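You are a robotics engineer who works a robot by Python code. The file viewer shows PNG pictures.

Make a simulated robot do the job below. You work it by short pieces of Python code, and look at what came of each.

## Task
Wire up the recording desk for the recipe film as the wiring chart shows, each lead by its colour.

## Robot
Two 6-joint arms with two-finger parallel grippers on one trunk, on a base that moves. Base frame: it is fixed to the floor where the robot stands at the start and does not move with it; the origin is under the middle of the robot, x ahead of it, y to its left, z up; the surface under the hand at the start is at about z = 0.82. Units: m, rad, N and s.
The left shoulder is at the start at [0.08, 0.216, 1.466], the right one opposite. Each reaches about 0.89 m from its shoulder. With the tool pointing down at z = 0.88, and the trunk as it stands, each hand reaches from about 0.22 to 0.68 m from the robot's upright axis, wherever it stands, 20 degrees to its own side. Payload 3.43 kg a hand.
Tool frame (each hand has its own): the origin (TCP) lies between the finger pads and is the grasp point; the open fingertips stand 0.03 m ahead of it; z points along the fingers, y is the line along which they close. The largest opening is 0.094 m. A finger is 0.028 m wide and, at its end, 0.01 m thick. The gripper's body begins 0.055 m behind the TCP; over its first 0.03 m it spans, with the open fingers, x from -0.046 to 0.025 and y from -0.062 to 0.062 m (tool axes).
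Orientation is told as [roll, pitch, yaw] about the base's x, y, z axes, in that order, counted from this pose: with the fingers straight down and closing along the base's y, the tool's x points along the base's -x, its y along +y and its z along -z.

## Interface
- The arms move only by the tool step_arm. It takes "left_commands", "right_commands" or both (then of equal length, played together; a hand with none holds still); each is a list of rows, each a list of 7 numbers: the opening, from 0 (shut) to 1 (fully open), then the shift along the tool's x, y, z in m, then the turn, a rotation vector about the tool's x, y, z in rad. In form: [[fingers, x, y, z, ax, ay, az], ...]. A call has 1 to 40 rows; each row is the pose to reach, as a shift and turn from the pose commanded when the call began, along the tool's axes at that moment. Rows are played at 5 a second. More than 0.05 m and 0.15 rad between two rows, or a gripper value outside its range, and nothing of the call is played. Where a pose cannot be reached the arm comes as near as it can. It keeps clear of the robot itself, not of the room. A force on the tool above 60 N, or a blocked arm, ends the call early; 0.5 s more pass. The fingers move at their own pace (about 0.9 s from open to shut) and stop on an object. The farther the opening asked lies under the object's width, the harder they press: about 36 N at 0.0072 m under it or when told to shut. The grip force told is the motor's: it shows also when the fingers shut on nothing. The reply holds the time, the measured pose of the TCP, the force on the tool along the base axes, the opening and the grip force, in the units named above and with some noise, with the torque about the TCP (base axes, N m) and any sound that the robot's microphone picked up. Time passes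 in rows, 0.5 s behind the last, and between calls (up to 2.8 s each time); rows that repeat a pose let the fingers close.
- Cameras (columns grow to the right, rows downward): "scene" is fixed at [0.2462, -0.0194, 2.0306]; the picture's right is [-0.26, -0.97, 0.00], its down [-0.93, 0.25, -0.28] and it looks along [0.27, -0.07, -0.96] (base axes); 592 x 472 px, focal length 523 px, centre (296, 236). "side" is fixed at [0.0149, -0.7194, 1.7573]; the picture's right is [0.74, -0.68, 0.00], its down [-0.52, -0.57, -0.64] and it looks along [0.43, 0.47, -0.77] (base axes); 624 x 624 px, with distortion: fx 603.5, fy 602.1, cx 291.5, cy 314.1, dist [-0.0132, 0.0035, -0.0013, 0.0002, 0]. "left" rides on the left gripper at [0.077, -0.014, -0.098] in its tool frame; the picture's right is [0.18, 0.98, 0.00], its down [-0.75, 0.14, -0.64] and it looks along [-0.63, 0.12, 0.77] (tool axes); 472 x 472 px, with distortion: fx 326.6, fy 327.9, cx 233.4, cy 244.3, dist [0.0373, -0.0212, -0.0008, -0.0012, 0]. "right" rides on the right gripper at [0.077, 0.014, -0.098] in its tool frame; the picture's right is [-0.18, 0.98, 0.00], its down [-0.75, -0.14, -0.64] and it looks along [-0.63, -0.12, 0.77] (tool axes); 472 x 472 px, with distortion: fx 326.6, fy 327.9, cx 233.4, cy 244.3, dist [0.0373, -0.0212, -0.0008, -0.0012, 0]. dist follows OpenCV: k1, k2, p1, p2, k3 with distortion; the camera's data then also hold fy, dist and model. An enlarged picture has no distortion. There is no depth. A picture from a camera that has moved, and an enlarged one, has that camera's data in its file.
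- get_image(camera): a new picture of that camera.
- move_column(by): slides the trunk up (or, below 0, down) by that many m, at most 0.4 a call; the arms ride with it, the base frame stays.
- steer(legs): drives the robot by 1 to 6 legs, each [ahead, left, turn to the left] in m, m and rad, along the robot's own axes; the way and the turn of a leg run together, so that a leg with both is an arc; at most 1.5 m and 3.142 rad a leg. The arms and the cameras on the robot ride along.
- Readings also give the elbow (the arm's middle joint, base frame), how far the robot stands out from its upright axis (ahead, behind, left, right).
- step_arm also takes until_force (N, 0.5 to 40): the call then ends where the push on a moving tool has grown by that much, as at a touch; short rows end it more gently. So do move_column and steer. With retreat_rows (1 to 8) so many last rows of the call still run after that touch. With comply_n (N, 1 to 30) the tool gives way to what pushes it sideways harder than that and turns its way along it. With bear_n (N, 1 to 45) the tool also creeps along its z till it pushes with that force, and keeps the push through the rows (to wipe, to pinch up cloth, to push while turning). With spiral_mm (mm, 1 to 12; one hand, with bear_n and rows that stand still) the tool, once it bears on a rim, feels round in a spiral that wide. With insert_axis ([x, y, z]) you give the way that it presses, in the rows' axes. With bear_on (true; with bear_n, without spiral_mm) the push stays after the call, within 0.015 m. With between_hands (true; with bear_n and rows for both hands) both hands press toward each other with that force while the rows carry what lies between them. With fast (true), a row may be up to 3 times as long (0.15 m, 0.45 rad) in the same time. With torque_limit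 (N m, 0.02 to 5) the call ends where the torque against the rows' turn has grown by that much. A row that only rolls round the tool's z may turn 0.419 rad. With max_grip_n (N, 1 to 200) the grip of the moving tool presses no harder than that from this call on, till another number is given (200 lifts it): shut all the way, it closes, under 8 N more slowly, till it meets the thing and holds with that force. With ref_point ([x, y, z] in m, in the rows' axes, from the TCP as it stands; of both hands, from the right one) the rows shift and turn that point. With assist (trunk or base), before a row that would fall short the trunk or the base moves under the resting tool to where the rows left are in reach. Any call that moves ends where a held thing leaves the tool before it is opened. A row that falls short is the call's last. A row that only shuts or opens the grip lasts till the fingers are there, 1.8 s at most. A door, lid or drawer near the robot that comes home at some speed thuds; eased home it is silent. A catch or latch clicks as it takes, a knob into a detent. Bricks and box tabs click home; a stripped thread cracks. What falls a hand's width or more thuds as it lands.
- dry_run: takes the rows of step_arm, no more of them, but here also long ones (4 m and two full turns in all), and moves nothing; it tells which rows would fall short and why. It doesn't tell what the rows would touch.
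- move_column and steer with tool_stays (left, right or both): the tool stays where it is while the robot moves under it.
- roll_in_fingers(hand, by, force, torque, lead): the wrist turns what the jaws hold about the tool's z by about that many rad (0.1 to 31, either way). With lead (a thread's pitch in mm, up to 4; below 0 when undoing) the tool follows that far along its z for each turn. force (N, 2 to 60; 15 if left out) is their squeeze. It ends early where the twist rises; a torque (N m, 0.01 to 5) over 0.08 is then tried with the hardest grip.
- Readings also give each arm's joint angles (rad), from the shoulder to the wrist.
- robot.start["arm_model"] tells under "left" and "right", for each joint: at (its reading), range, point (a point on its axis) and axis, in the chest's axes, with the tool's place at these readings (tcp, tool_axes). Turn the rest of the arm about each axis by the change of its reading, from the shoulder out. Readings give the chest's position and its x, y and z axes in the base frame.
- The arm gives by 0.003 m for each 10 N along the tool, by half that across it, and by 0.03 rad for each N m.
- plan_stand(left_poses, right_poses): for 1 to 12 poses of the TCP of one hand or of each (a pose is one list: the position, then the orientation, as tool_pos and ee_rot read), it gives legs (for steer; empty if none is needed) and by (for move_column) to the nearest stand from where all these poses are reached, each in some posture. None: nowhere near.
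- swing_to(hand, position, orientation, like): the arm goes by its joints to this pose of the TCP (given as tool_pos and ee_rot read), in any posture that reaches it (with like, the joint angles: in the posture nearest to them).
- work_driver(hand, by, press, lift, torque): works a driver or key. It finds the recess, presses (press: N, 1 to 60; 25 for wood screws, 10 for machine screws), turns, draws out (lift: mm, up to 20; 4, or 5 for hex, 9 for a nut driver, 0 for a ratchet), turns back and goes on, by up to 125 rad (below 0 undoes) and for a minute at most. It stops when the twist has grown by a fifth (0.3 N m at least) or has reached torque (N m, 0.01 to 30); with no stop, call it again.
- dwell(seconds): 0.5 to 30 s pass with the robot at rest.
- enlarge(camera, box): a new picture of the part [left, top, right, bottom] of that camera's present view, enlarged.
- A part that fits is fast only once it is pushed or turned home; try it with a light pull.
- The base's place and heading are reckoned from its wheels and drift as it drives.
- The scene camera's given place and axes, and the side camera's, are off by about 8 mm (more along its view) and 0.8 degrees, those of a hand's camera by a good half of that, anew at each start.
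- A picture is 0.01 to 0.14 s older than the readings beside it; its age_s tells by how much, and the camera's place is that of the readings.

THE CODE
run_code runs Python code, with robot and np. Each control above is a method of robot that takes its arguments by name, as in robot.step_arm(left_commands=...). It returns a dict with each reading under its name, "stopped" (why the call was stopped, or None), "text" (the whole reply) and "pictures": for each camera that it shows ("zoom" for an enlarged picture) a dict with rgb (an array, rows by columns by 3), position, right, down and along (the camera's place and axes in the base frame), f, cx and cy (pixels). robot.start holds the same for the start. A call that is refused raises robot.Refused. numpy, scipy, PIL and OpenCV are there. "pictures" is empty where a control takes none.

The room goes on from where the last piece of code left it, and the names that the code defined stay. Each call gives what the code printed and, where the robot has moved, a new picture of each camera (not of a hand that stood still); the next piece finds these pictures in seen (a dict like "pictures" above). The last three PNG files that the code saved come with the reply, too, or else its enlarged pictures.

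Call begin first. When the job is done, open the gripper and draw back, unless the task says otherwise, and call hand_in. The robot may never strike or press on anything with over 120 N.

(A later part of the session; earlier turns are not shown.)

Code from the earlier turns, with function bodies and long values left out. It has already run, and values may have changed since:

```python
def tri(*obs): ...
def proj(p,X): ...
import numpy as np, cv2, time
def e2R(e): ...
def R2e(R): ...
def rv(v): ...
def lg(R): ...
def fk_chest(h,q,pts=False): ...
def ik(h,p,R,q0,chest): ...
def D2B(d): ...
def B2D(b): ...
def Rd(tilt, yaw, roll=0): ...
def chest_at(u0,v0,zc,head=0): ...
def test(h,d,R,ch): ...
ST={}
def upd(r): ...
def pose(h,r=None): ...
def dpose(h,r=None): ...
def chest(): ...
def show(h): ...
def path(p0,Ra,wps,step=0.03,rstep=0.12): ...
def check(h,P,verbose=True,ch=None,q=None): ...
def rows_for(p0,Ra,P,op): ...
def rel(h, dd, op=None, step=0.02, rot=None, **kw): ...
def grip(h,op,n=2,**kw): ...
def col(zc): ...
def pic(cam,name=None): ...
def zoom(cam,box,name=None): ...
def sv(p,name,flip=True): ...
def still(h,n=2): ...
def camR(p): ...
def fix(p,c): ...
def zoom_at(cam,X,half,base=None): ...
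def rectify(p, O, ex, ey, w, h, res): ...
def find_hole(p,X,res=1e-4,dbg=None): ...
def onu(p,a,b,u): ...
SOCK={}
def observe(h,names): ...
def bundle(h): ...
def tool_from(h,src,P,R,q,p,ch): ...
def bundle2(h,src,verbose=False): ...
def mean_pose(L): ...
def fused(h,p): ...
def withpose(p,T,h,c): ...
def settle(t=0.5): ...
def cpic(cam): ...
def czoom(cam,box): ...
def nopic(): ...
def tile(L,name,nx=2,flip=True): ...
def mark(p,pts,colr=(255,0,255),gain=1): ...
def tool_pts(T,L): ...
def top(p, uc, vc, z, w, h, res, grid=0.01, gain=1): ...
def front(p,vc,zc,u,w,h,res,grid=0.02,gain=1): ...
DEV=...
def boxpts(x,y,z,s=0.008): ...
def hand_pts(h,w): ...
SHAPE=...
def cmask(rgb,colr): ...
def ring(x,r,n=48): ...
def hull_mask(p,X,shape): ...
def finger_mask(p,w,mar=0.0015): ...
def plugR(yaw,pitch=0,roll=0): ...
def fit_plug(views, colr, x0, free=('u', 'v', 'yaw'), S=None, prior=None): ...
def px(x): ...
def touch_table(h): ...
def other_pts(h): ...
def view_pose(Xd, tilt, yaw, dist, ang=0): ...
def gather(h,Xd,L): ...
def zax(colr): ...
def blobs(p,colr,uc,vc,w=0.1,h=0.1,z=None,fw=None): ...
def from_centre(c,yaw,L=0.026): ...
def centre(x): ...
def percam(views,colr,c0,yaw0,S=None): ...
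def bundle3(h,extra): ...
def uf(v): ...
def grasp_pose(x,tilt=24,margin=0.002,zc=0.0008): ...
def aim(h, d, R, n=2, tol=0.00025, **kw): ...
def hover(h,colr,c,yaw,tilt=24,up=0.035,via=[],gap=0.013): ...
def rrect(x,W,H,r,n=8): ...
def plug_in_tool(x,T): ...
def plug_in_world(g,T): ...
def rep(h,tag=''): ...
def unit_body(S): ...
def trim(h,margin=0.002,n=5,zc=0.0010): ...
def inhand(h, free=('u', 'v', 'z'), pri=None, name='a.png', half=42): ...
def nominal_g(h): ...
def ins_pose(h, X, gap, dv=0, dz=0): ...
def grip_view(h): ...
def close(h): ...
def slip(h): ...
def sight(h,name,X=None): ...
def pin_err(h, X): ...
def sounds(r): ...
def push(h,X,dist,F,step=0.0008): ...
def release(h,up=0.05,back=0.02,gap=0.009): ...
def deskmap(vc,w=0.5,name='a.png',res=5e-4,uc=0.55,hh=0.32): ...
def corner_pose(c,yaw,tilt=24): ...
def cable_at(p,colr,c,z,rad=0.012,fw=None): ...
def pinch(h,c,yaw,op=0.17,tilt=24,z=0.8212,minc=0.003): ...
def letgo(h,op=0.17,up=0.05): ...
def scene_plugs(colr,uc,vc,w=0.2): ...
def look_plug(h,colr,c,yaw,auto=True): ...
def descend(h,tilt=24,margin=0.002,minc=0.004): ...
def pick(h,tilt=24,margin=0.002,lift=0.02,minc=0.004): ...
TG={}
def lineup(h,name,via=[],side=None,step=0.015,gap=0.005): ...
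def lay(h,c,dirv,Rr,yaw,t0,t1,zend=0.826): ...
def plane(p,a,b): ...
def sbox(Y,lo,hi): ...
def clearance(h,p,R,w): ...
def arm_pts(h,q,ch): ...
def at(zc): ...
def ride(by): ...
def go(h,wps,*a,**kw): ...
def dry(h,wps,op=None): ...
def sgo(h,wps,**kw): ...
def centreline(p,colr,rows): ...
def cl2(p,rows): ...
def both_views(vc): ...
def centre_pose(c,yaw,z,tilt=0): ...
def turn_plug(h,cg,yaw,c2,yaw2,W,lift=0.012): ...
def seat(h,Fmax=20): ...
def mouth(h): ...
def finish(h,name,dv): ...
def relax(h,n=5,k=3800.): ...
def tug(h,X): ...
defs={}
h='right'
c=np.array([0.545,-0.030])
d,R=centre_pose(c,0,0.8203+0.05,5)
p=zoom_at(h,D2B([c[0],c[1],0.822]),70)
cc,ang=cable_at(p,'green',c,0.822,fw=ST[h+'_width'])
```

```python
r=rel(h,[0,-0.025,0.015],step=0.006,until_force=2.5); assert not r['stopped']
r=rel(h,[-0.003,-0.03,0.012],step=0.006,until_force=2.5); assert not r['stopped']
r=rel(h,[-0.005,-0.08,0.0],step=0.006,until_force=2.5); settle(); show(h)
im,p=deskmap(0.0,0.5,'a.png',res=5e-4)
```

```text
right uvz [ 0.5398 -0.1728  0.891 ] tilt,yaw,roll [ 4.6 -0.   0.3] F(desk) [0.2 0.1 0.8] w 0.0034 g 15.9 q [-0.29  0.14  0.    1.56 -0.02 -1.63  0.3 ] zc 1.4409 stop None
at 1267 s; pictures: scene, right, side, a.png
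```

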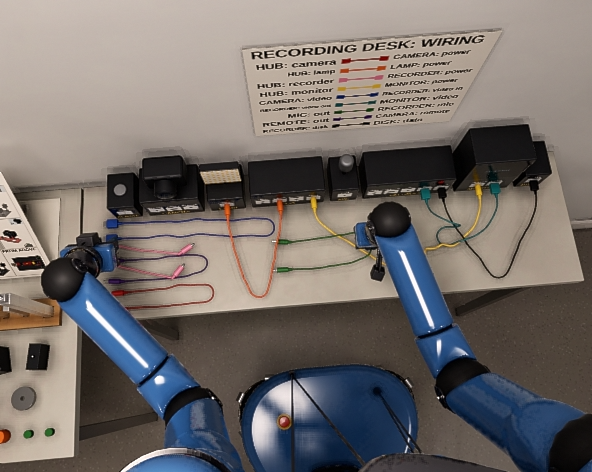

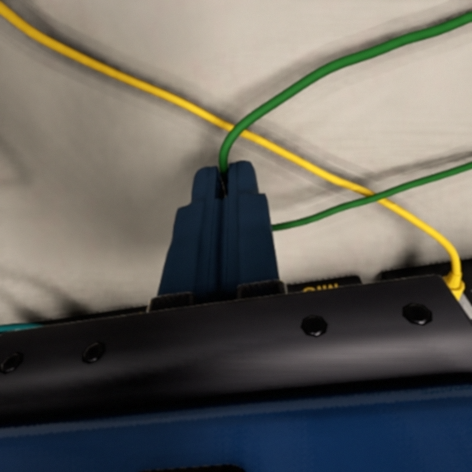

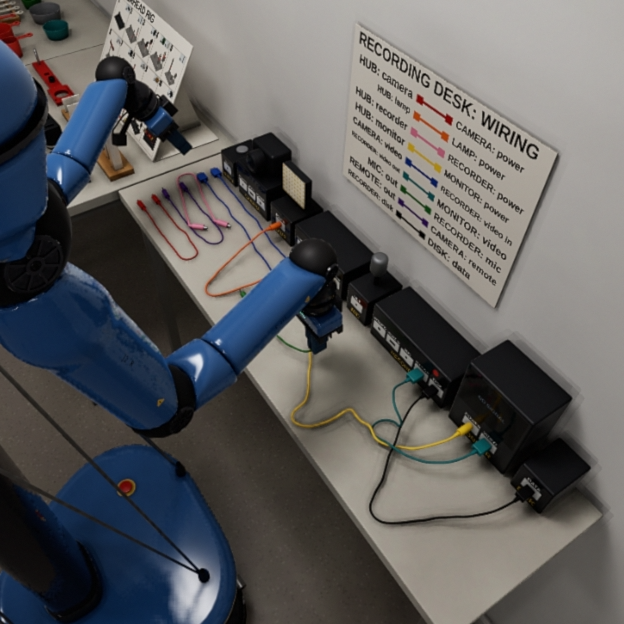

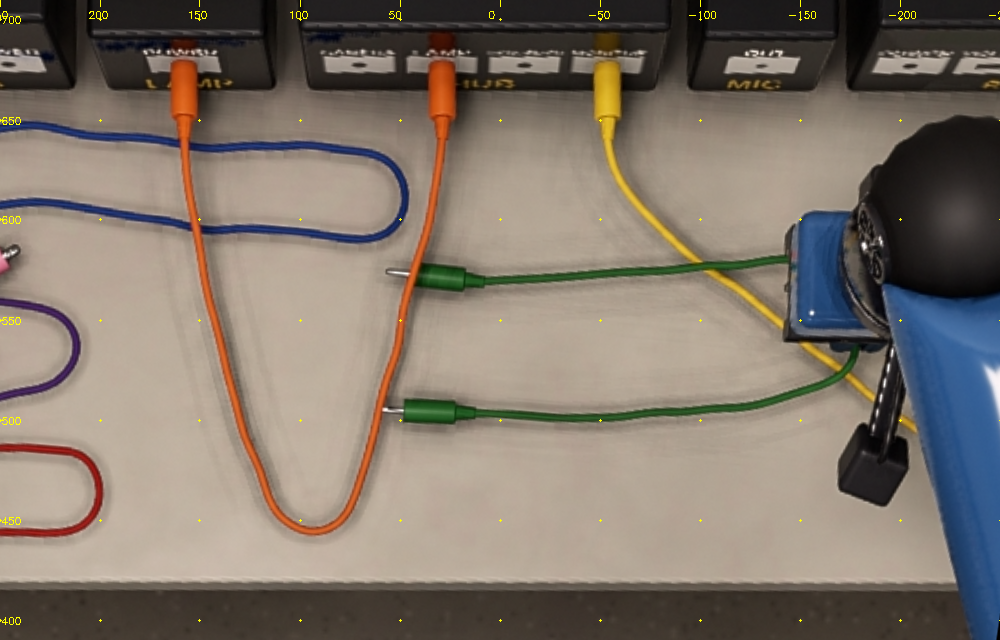

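```python
r=rel(h,[0.0,-0.048,-0.018],step=0.006,until_force=2.5); assert not r['stopped']
r=rel(h,[0.0,-0.003,-0.018],step=0.004,until_force=2.5)
grip(h,0.3,1,max_grip_n=200); rel(h,[0,0.004,0.04],step=0.008); settle(); show(h)
sv(cpic(h),'b.png')
im,p=deskmap(-0.08,0.5,'a.png',res=5e-4)
G=scene_plugs('green',0.54,-0.02,0.16)
```

```text
right uvz [ 0.5401 -0.2201  0.8947] tilt,yaw,roll [ 4.6 -0.   0.3] F(desk) [ 0.6 -0.9  0.3] w 0.0285 g 0.0 q [-0.18  0.12  0.    1.61 -0.01 -1.65  0.18] zc 1.4409 stop None
green [ 0.5509 -0.0137  0.826 ] yaw 74.0 inl 0.62
green [ 0.4975 -0.0118  0.826 ] yaw 89.1 inl 0.78
at 1274 s; pictures: scene, right, side, b.png, a.png
```

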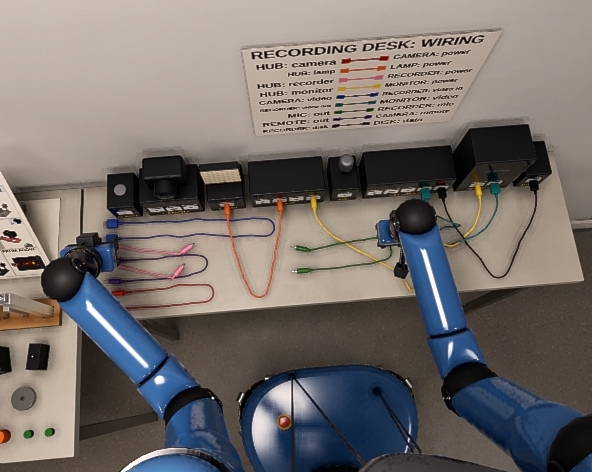

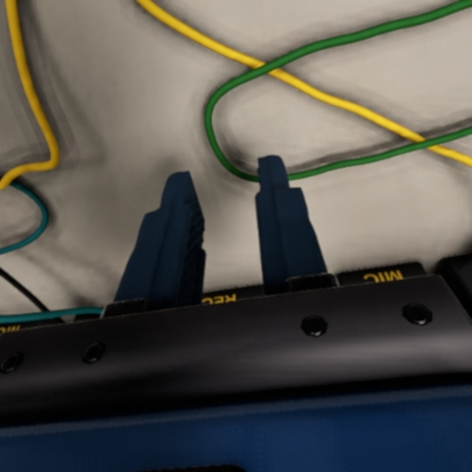

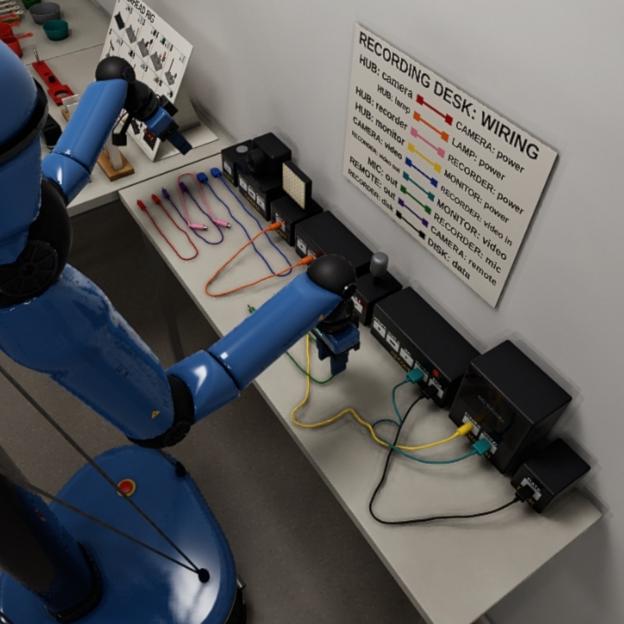

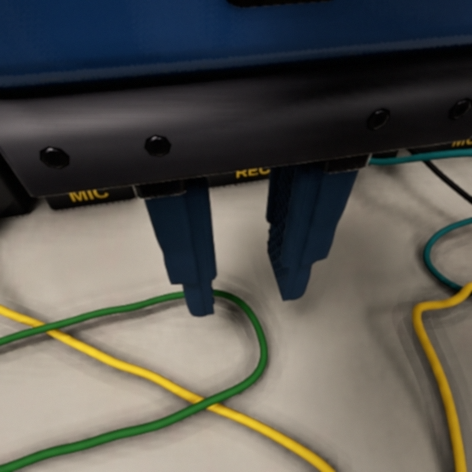

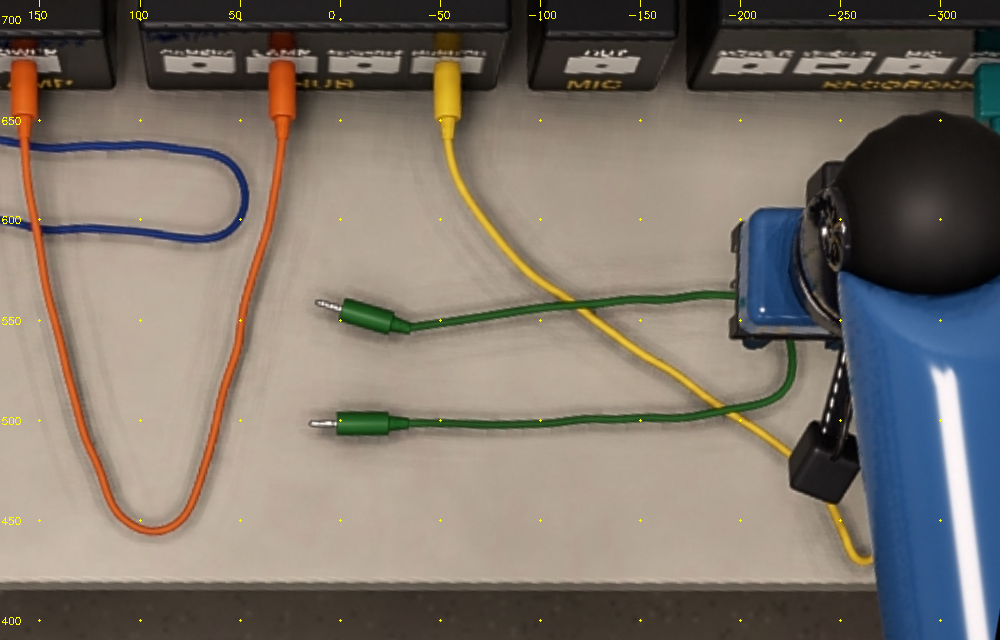

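```python
x=hover(h,'green',G[0][0],G[0][1],tilt=22,via=[(np.array([0.54,-0.15,0.93]),Rd(12,35))]); show(h)
```

```text
green centre [ 0.5533 -0.0141  0.826 ] yaw 74.0 inl 0.75 n 102
right uvz [ 0.5458 -0.0261  0.89  ] tilt,yaw,roll [21.9 74.3 -0.4] F(desk) [0.3 0.2 0.6] w 0.0254 g 0.1 q [-0.46  0.23  0.    1.4   0.28 -1.38 -0.85] zc 1.4409 stop None
at 1278 s; pictures: scene, right, side, a.png
```

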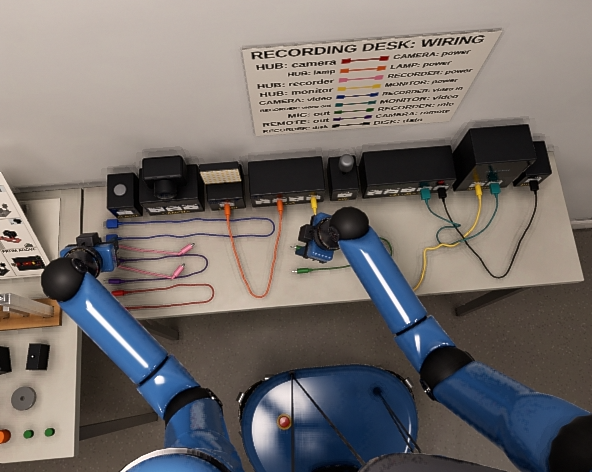

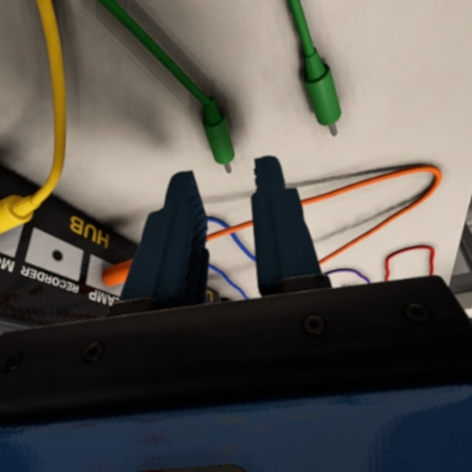

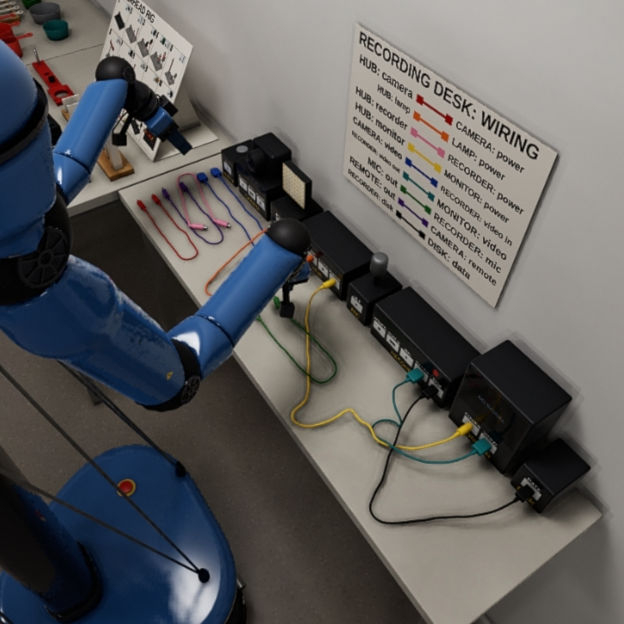

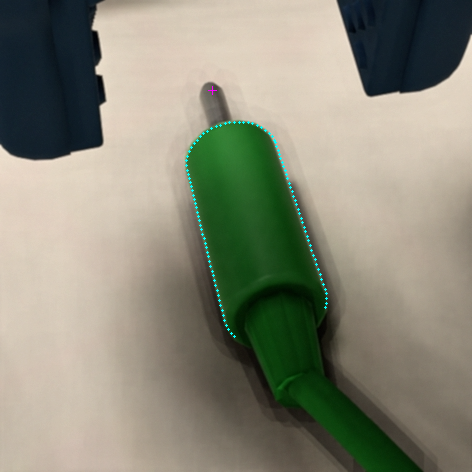

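```python
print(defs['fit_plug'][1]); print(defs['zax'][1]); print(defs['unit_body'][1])
p=zoom_at(h,D2B(centre(x)),55); w=ST[h+'_width']
for W in [0.0105,0.011,0.0115,0.012]:
    SHAPE['jack']['W']=W; SHAPE['jack']['H']=W
    x2,im=fit_plug([(p,w)],'green',dict(u=x['u'],v=x['v'],z=0.82+W/2,yaw=x['yaw']),free=('u','v','yaw')); print(W,{k:round(float(v),4) for k,v in x2.items()})
```

```text
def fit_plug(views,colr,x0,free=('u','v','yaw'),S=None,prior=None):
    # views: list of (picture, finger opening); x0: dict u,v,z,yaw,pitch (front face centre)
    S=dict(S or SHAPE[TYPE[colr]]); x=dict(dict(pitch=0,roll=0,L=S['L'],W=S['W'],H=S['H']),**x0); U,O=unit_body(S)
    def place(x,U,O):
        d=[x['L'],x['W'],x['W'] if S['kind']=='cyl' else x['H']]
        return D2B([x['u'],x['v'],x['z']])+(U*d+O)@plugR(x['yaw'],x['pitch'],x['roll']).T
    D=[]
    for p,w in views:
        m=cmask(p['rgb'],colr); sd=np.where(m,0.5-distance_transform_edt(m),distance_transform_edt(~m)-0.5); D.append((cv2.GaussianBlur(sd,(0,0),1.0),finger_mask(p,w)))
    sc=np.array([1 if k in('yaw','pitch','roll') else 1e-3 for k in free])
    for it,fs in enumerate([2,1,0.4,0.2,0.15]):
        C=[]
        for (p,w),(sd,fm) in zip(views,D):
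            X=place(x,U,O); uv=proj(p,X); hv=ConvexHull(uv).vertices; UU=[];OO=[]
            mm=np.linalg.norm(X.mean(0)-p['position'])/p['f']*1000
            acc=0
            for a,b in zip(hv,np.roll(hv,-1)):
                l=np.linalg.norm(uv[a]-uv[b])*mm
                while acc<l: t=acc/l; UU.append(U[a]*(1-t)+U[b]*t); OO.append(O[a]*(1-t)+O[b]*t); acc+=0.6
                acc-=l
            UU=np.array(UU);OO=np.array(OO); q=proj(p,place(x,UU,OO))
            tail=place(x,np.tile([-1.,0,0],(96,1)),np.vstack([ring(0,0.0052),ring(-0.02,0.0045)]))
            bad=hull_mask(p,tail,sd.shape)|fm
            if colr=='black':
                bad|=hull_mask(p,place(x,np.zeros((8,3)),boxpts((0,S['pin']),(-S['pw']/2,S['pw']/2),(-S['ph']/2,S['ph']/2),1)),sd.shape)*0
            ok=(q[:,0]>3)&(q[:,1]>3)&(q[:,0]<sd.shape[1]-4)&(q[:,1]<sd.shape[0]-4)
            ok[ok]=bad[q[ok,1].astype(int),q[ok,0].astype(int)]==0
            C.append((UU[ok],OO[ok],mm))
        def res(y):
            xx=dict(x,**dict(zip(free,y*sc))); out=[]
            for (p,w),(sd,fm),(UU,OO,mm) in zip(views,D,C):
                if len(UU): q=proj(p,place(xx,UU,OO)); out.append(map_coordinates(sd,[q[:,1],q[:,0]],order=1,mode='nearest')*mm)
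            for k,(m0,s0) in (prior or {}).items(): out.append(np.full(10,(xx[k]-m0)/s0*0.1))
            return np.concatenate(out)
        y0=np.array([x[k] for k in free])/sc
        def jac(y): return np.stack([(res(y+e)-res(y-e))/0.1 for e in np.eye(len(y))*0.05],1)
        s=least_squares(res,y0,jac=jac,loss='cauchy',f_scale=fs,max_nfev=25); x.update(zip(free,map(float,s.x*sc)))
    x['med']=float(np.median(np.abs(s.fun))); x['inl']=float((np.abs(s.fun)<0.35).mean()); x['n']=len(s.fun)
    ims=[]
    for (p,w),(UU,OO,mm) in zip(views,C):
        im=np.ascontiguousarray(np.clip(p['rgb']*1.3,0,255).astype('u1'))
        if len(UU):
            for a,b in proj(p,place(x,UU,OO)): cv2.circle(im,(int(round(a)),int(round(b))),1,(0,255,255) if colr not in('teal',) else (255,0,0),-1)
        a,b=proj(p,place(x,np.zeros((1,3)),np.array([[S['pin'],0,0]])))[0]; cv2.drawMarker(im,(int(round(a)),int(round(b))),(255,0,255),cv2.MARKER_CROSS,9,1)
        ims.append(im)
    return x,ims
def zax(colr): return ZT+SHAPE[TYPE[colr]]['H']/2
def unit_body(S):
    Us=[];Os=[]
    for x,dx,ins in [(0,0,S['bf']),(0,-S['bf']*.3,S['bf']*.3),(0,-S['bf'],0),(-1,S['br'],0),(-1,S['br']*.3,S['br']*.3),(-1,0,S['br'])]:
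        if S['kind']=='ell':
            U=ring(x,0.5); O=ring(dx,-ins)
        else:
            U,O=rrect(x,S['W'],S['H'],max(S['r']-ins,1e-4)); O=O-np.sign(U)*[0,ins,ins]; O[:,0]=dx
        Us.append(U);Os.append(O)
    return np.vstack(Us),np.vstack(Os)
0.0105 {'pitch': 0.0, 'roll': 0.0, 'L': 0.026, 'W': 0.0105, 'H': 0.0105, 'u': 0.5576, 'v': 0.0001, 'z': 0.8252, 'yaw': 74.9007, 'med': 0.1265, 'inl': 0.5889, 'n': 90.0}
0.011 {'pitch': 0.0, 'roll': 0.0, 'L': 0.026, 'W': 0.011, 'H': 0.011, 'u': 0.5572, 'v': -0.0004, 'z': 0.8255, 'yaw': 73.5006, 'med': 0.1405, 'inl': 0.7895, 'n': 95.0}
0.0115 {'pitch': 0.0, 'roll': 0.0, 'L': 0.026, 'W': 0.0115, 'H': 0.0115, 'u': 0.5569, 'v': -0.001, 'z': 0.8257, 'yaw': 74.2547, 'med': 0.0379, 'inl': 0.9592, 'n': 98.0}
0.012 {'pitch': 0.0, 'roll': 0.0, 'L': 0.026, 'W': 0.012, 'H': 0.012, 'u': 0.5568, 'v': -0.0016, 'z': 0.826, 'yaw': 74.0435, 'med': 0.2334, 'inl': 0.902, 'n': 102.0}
at 1278 s; pictures: 1741_zoom.png
```

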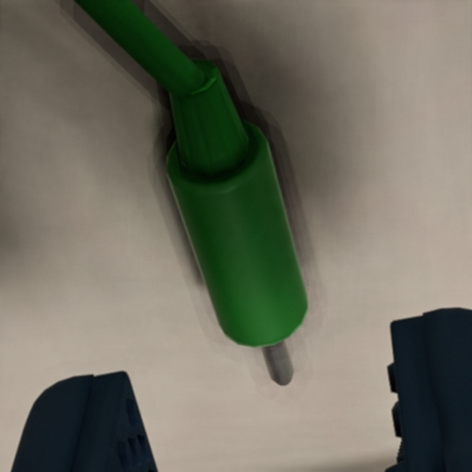

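```python
SHAPE['jack']['W']=SHAPE['jack']['H']=0.0115; SHAPE['jack']['pin']=0.014
x=look_plug(h,'green',centre(x),x['yaw'])
pick(h,tilt=22); show(h)
```

```text
green centre [ 0.5534 -0.0135  0.8258] yaw 74.3 inl 0.96 n 98
clear (0.0652, 'cam', 'table')
trim along -1.1 lat -0.7 z -0.3 Fz 0.0 inl 0.95 dyaw -0.4
trim along -0.2 lat 0.7 z -0.9 Fz 0.0 inl 0.95 dyaw -0.4
trim along 0.4 lat -0.2 z -0.9 Fz -0.2 inl 0.95 dyaw -0.4
trim along -0.4 lat -0.0 z 0.7 Fz -0.0 inl 0.95 dyaw -0.4
trim along -0.0 lat -0.6 z 0.6 Fz 0.1 inl 0.97 dyaw -0.3
width 0.0107 force 36.6 F [-0.01, 0.08, 0.38]
plug in tool [-0.0139  0.      0.0354]
slip: top rows 350 350 w 0.0107
right uvz [ 0.5485 -0.0266  0.8726] tilt,yaw,roll [21.8 74.7 -0.2] F(desk) [-0.2  0.4 -1.1] w 0.0107 g 36.0 q [-0.45  0.24  0.    1.34  0.29 -1.33 -0.88] zc 1.4409 stop None
at 1291 s; pictures: scene, right, side, a.png
```

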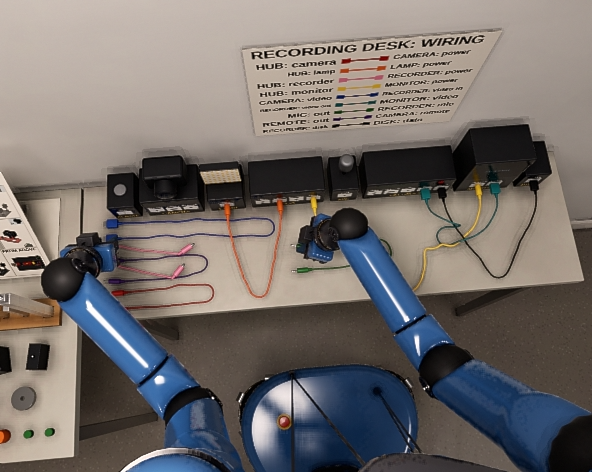

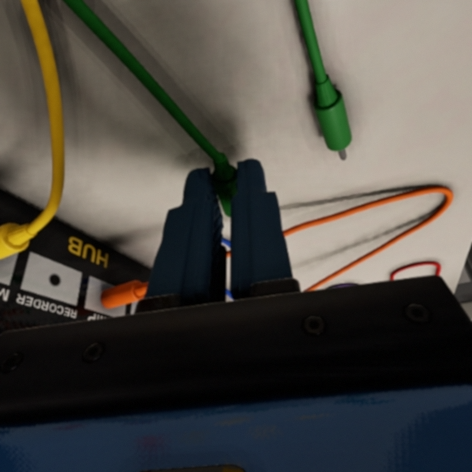

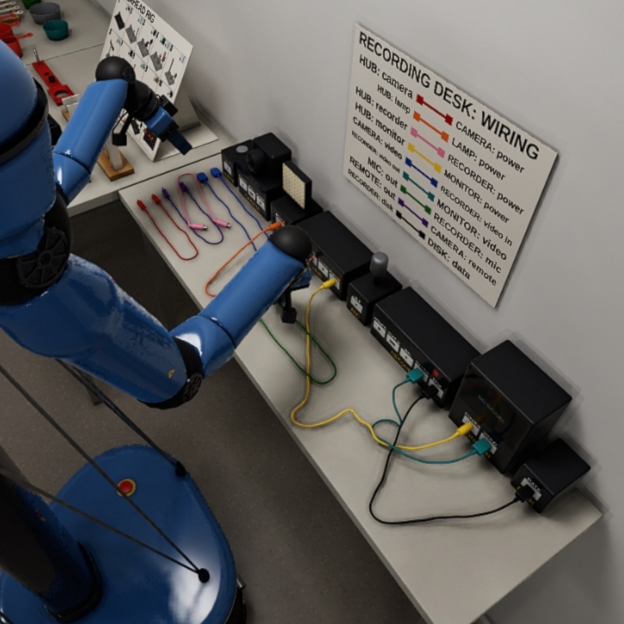

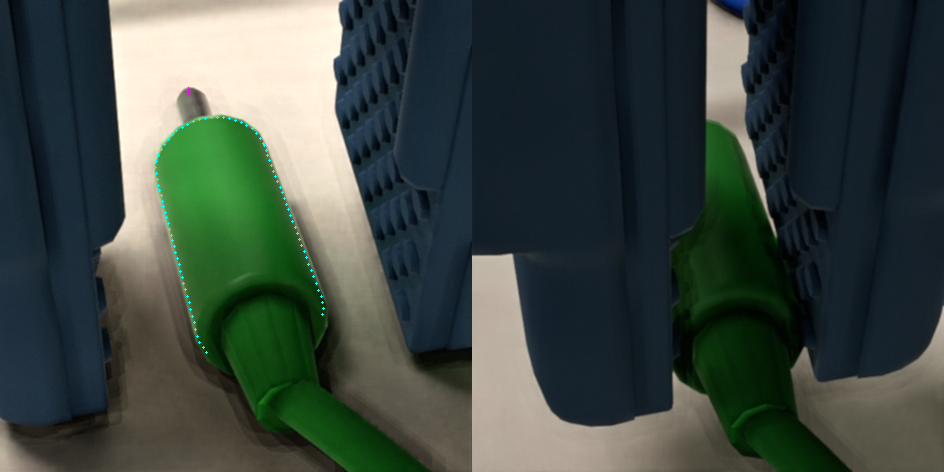

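```python
go(h,[(np.array([0.555,-0.05,0.92]),Rd(22,65)),(np.array([0.58,-0.15,0.95]),Rd(22,35)),(np.array([0.595,-0.29,0.94]),Rd(22,0))],step=0.012,rstep=0.08); settle(); slip(h)
im,p=deskmap(-0.15,0.5,'a.png',res=5e-4)
```

```text
slip: top rows 350 347 w 0.0107
at 1298 s; pictures: scene, right, side, a.png
```

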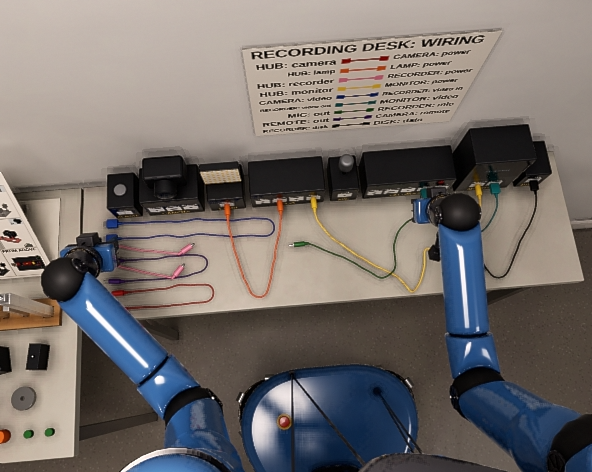

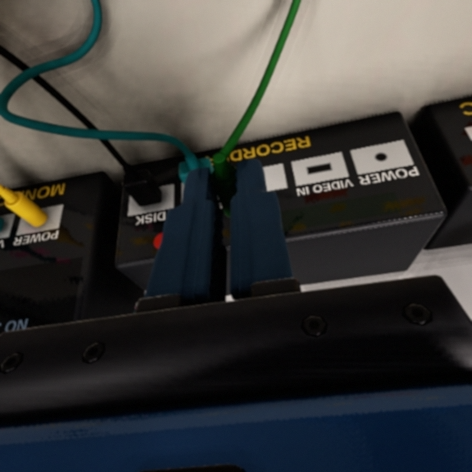

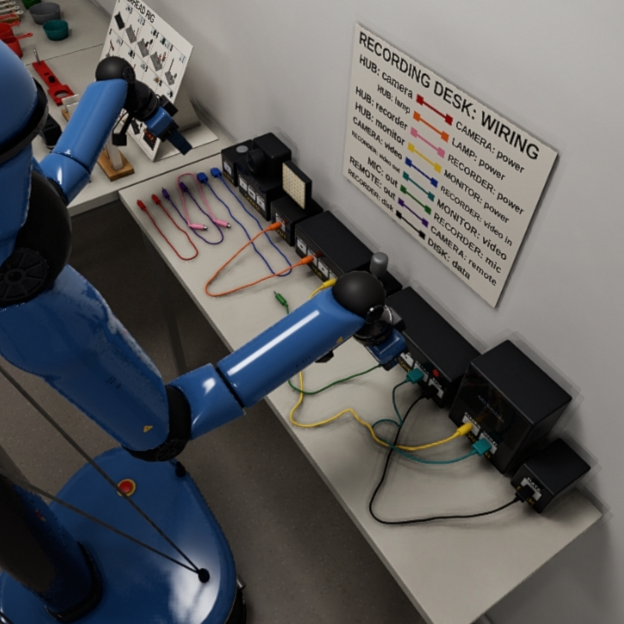

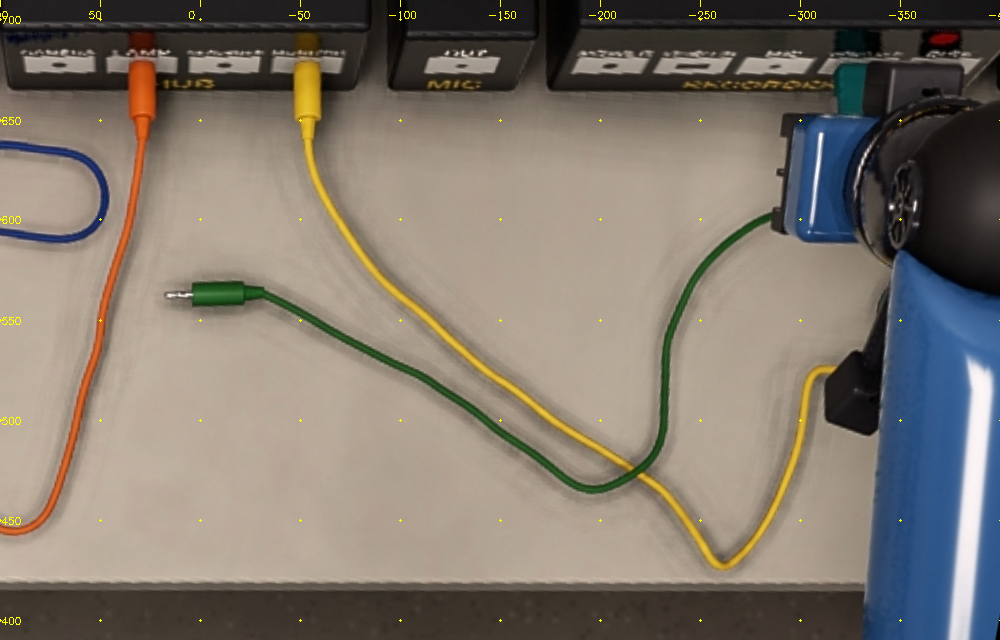

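```python
o=lineup(h,'rec_mic',step=0.008); tile([o[1],mouth(h)],'a.png')
```

```text
hole [ 0.     -0.0944 -0.6864] [0.0049 0.0047]
hole [ 0.     -0.3323  0.6416] [0.0049 0.0047]
tip [-4.6  0.5 -0.6] F [ 0.2  0.4 -0.6]
slip: top rows 350 349 w 0.0107
at 1311 s; pictures: scene, right, side, a.png
```

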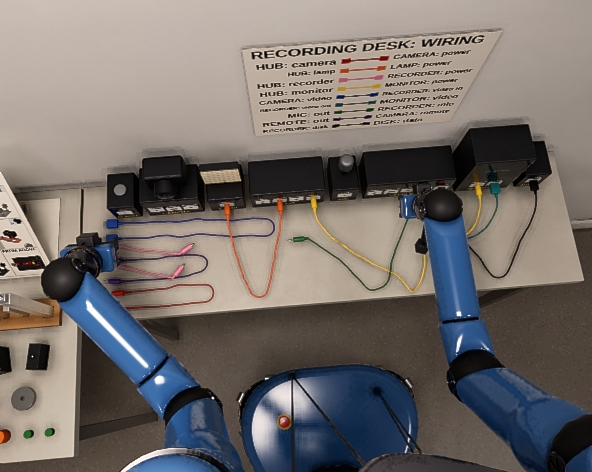

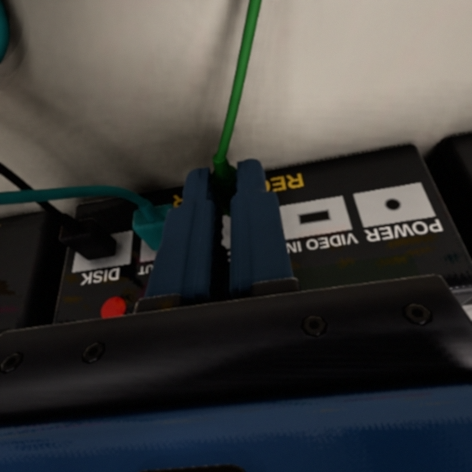

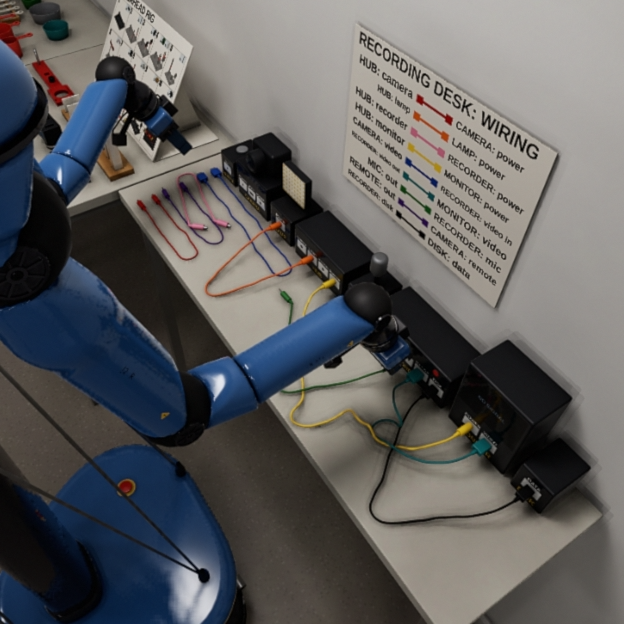

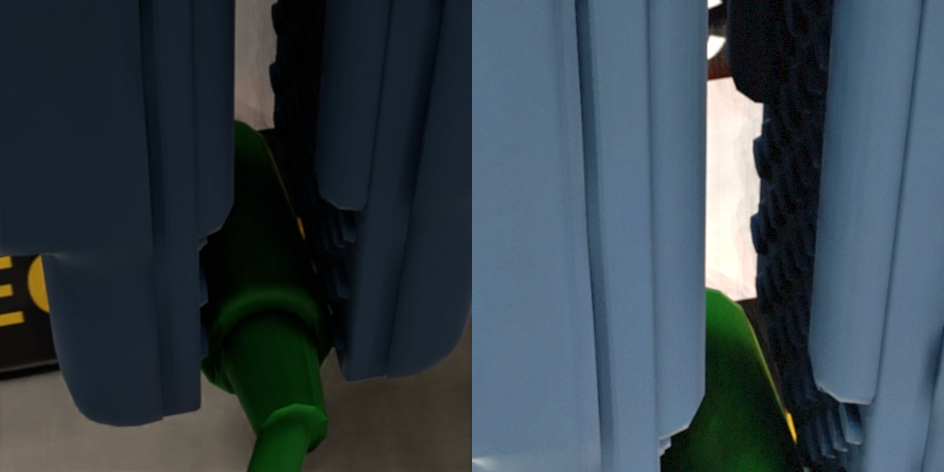

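```python
print(finish(h,'rec_mic',0.035))
```

```text
push 12.6 mm lim 6 -> tip [ 6.9 -0.3 -0.1] F end [-2.7  0.   1.6] F [-2.6 -0.   0.8] [] 
push 12.1 mm lim 20 -> tip [14.4 -0.5  0. ] F end [-12.1  -1.2   3.1] F [-10.8  -1.3   3.1] ['heard: snap'] 
relaxed [ 1.3  0.1 -1.5]
pull: tip 14.4 -> 14.3 F [1.9 0.  0.9] []
relaxed [-0.6 -0.2 -1.3] []
released [] 0.0206
True
at 1335 s; pictures: scene, right, side, a.png
```

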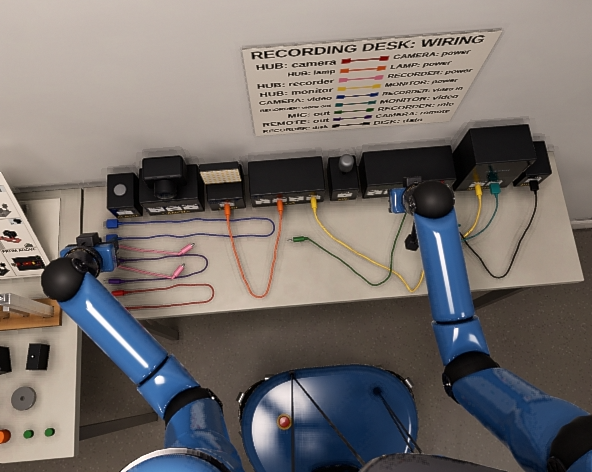

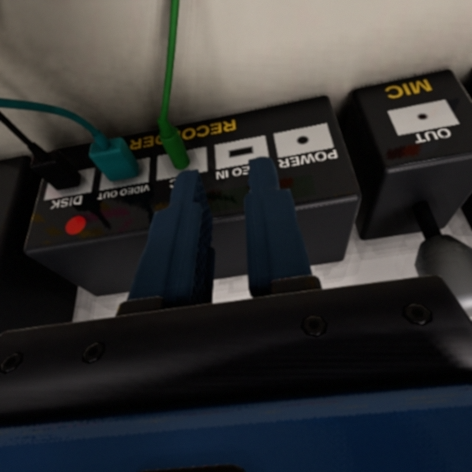

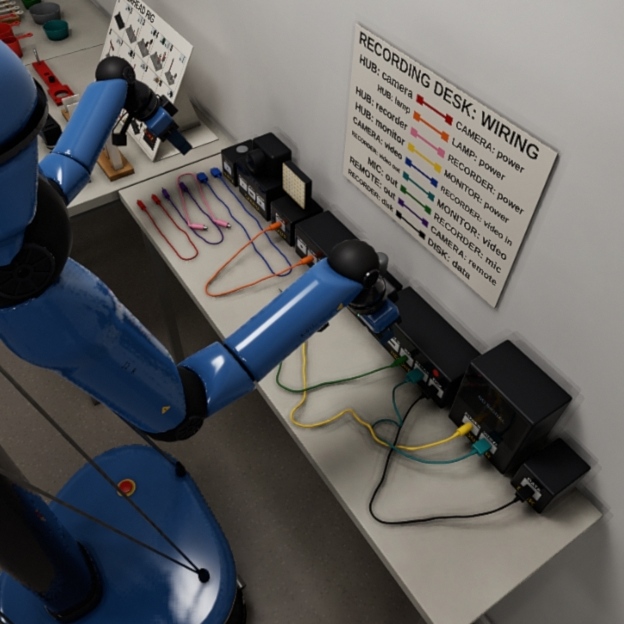

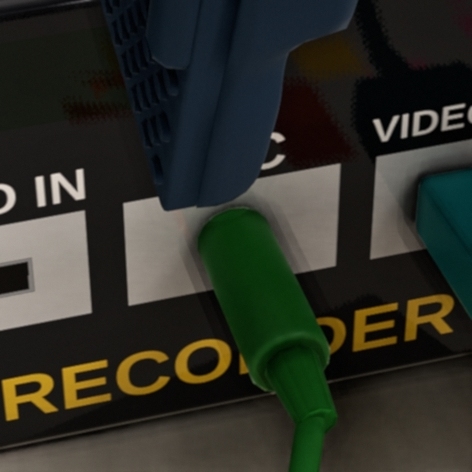

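```python
G=scene_plugs('green',0.565,-0.01,0.12)
x=hover(h,'green',G[0][0],G[0][1],tilt=22,via=[(np.array([0.59,-0.22,0.96]),Rd(22,10)),(np.array([0.56,-0.08,0.94]),Rd(22,70))]); show(h)
```

```text
green [ 0.575  -0.0092  0.8258] yaw 91.5 inl 1.00
green centre [ 0.5758 -0.0087  0.8258] yaw 91.9 inl 0.99 n 98
right uvz [ 0.5767 -0.022   0.8883] tilt,yaw,roll [21.9 91.  -0.2] F(desk) [-0.4  0.3  0.4] w 0.0248 g 0.0 q [-0.41  0.38  0.    1.19  0.35 -1.42 -1.21] zc 1.4408 stop None
at 1339 s; pictures: scene, right, side, a.png
```

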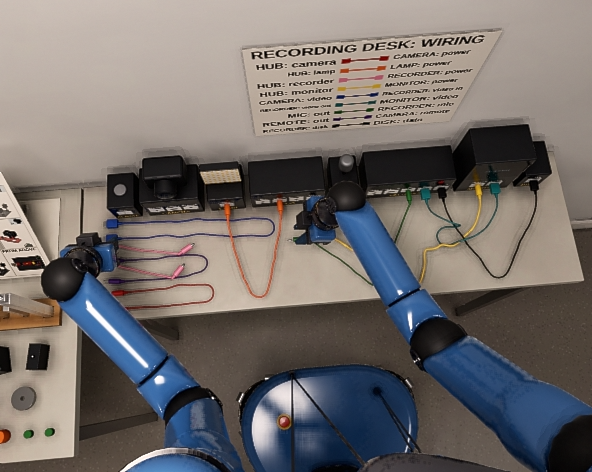

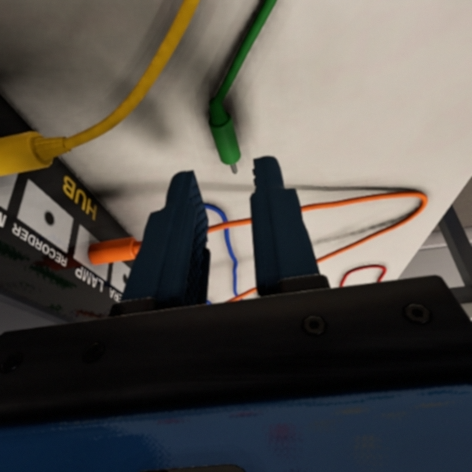

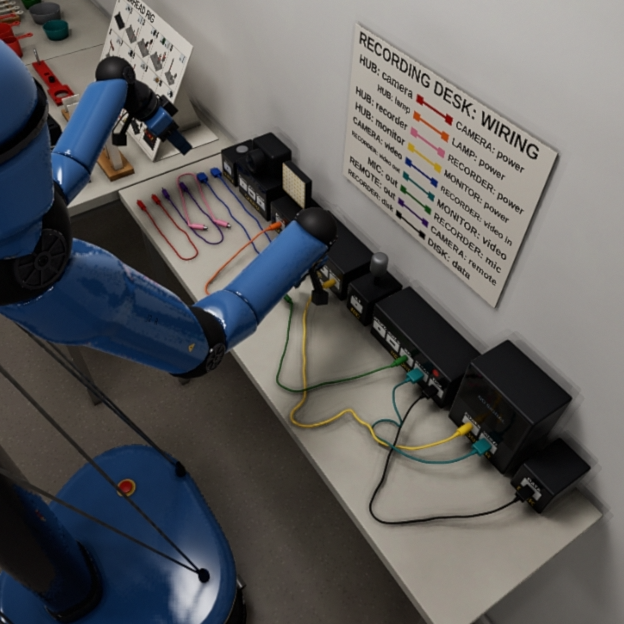

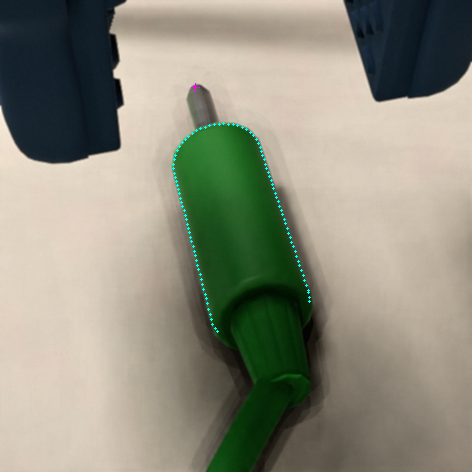

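```python
pick(h,tilt=22); show(h); print(DEV)
d,R=ins_pose(h,SOCK['mic_out'],-0.014); print(clearance(h,D2B(d),R,0.021)[:4])
```

```text
clear (0.0409, 'body', 'hub')
trim along -0.9 lat -0.5 z 0.5 Fz 0.3 inl 0.97 dyaw -0.2
trim along 0.1 lat -0.5 z -0.0 Fz 0.1 inl 0.99 dyaw -0.1
width 0.0109 force 35.4 F [0.03, 0.18, 0.07]
plug in tool [-0.0137  0.      0.0364]
slip: top rows 348 348 w 0.0109
right uvz [ 0.5776 -0.0232  0.8748] tilt,yaw,roll [22.5 92.   0.3] F(desk) [-0.5 -0.3  0.2] w 0.0109 g 35.8 q [-0.4   0.39  0.    1.12  0.37 -1.38 -1.25] zc 1.4408 stop None
{'remote': (0.36, 0.424, 0.9, 0), 'camera': (0.213, 0.345, 0.917, 0), 'lens': (0.255, 0.303, 0.975, 0), 'camtop': (0.235, 0.325, 0.985, 0.028), 'lamp': (0.11, 0.195, 0.897, 0), 'lamphead': (0.11, 0.195, 0.99, 0.025), 'hub': (-0.083, 0.097, 0.899, 0), 'mic': (-0.16, -0.093, 0.897, 0), 'michead': (-0.146, -0.108, 0.975, 0.022), 'rec': (-0.385, -0.172, 0.908, 0), 'mon': (-0.533, -0.398, 0.99, 0), 'disk': (-0.612, -0.547, 0.898, 0), 'wall': (-2, 2, 3, 0.09), 'board': (0.555, 1.0, 1.1, -0.135)}
[(0.0022, 'finger', 'mic'), (0.0204, 'finger', 'hub'), (0.0242, 'finger', 'michead'), (0.0249, 'finger', 'rec')]
at 1350 s; pictures: scene, right, side, a.png
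```

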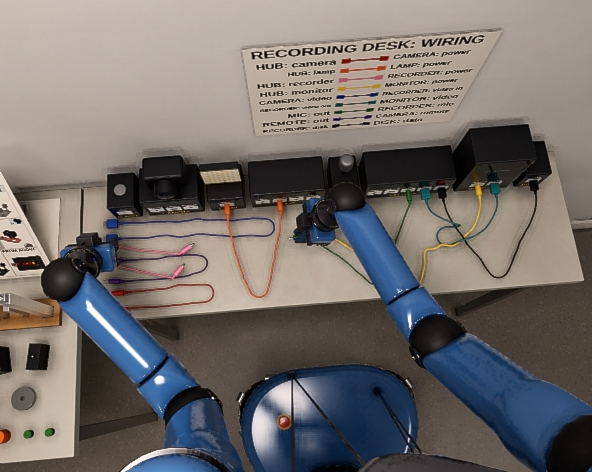

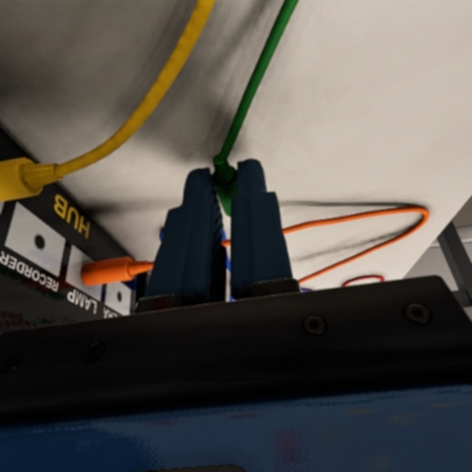

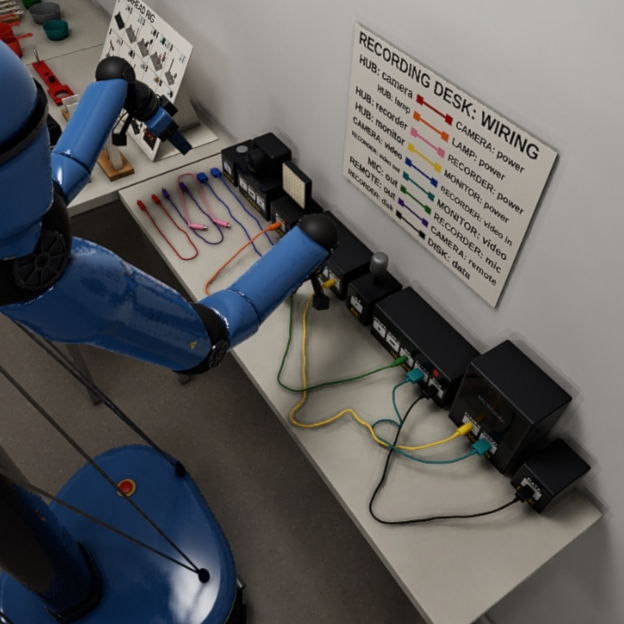

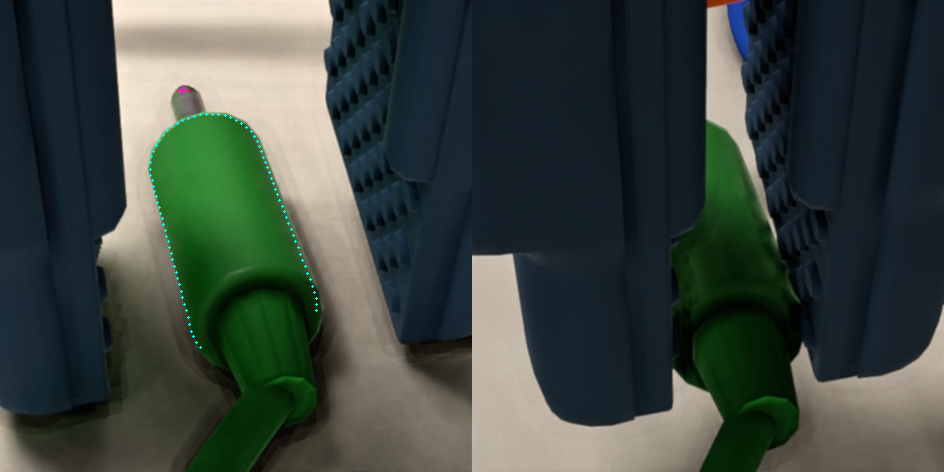

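```python
o=lineup(h,'mic_out',via=[(np.array([0.575,-0.03,0.925]),Rd(22,80)),(np.array([0.59,-0.10,0.935]),Rd(22,30))],step=0.008); tile([o[1],mouth(h)],'a.png'); show(h)
```

```text
hole [-0.     -1.6314 -0.1086] [0.0049 0.0047]
hole [ 0.     -1.4999 -0.5577] [0.0049 0.0047]
tip [-5.2  1.1 -0.4] F [-0.1  0.  -0.7]
slip: top rows 348 348 w 0.0108
right uvz [ 0.62   -0.1252  0.8879] tilt,yaw,roll [22.3  0.6 -0.3] F(desk) [ 0.1 -0.3 -0.7] w 0.0108 g 35.9 q [-0.38  0.25  0.    1.37 -0.15 -1.26  0.4 ] zc 1.4408 stop None
at 1367 s; pictures: scene, right, side, a.png
```

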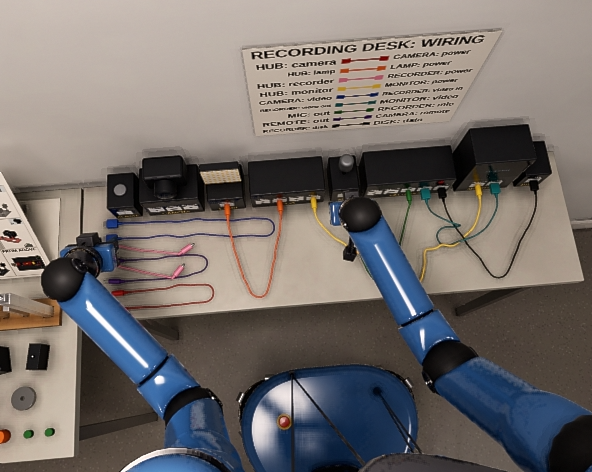

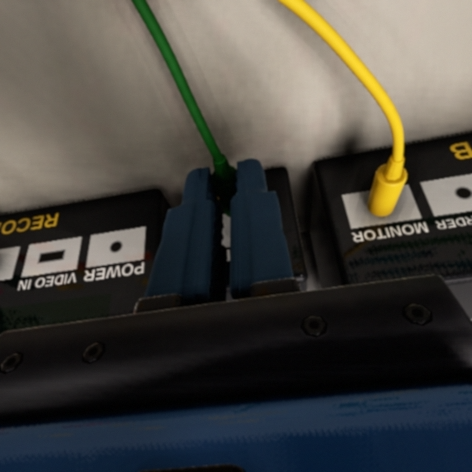

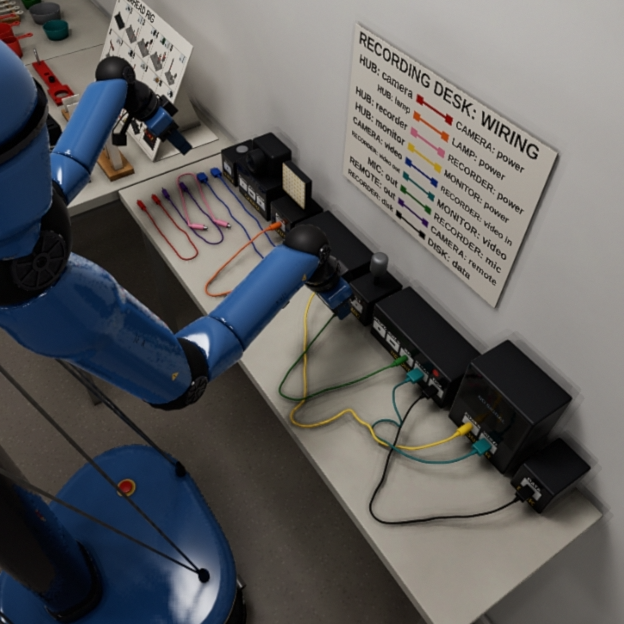

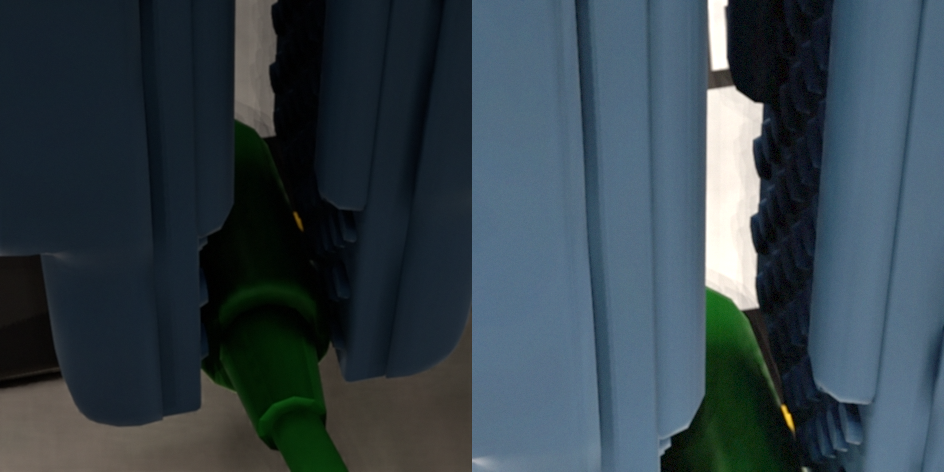

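```python
def creep(h,gap=0.002,tol=0.6,n=3):
    for i in range(n):
        e=pin_err(h,TG[h]); print('tip',e.round(1))
        if max(abs(e[1]),abs(e[2]))<=tol: break
        rel(h,[max(0,min(0.001,-gap-e[0]/1e3)),-e[1]*0.6e-3,-e[2]*0.6e-3],step=0.0008,until_force=3)
creep(h)
print(finish(h,'mic_out',-0.035))
```

```text
tip [-5.2  1.1 -0.4]
tip [-3.9  0.1 -1.2]
tip [-4.  -0.9 -0.2]
push 10.9 mm lim 6 -> tip [ 7.7 -0.7  0.1] F end [-2.  -1.3 -0.7] F [-2.  -1.  -1.3] [] 
push 11.3 mm lim 20 -> tip [14.2  0.1  0.1] F end [-10.5  -1.2   1.6] F [-11.3  -1.9   1.2] ['heard: snap'] 
relaxed [-1.2 -0.2  0.1]
pull: tip 14.4 -> 14.8 F [ 2.1 -0.4  0.7] []
relaxed [ 0.3 -0.5  1.3] []
released [] 0.0204
True
at 1393 s; pictures: scene, right, side, a.png
```

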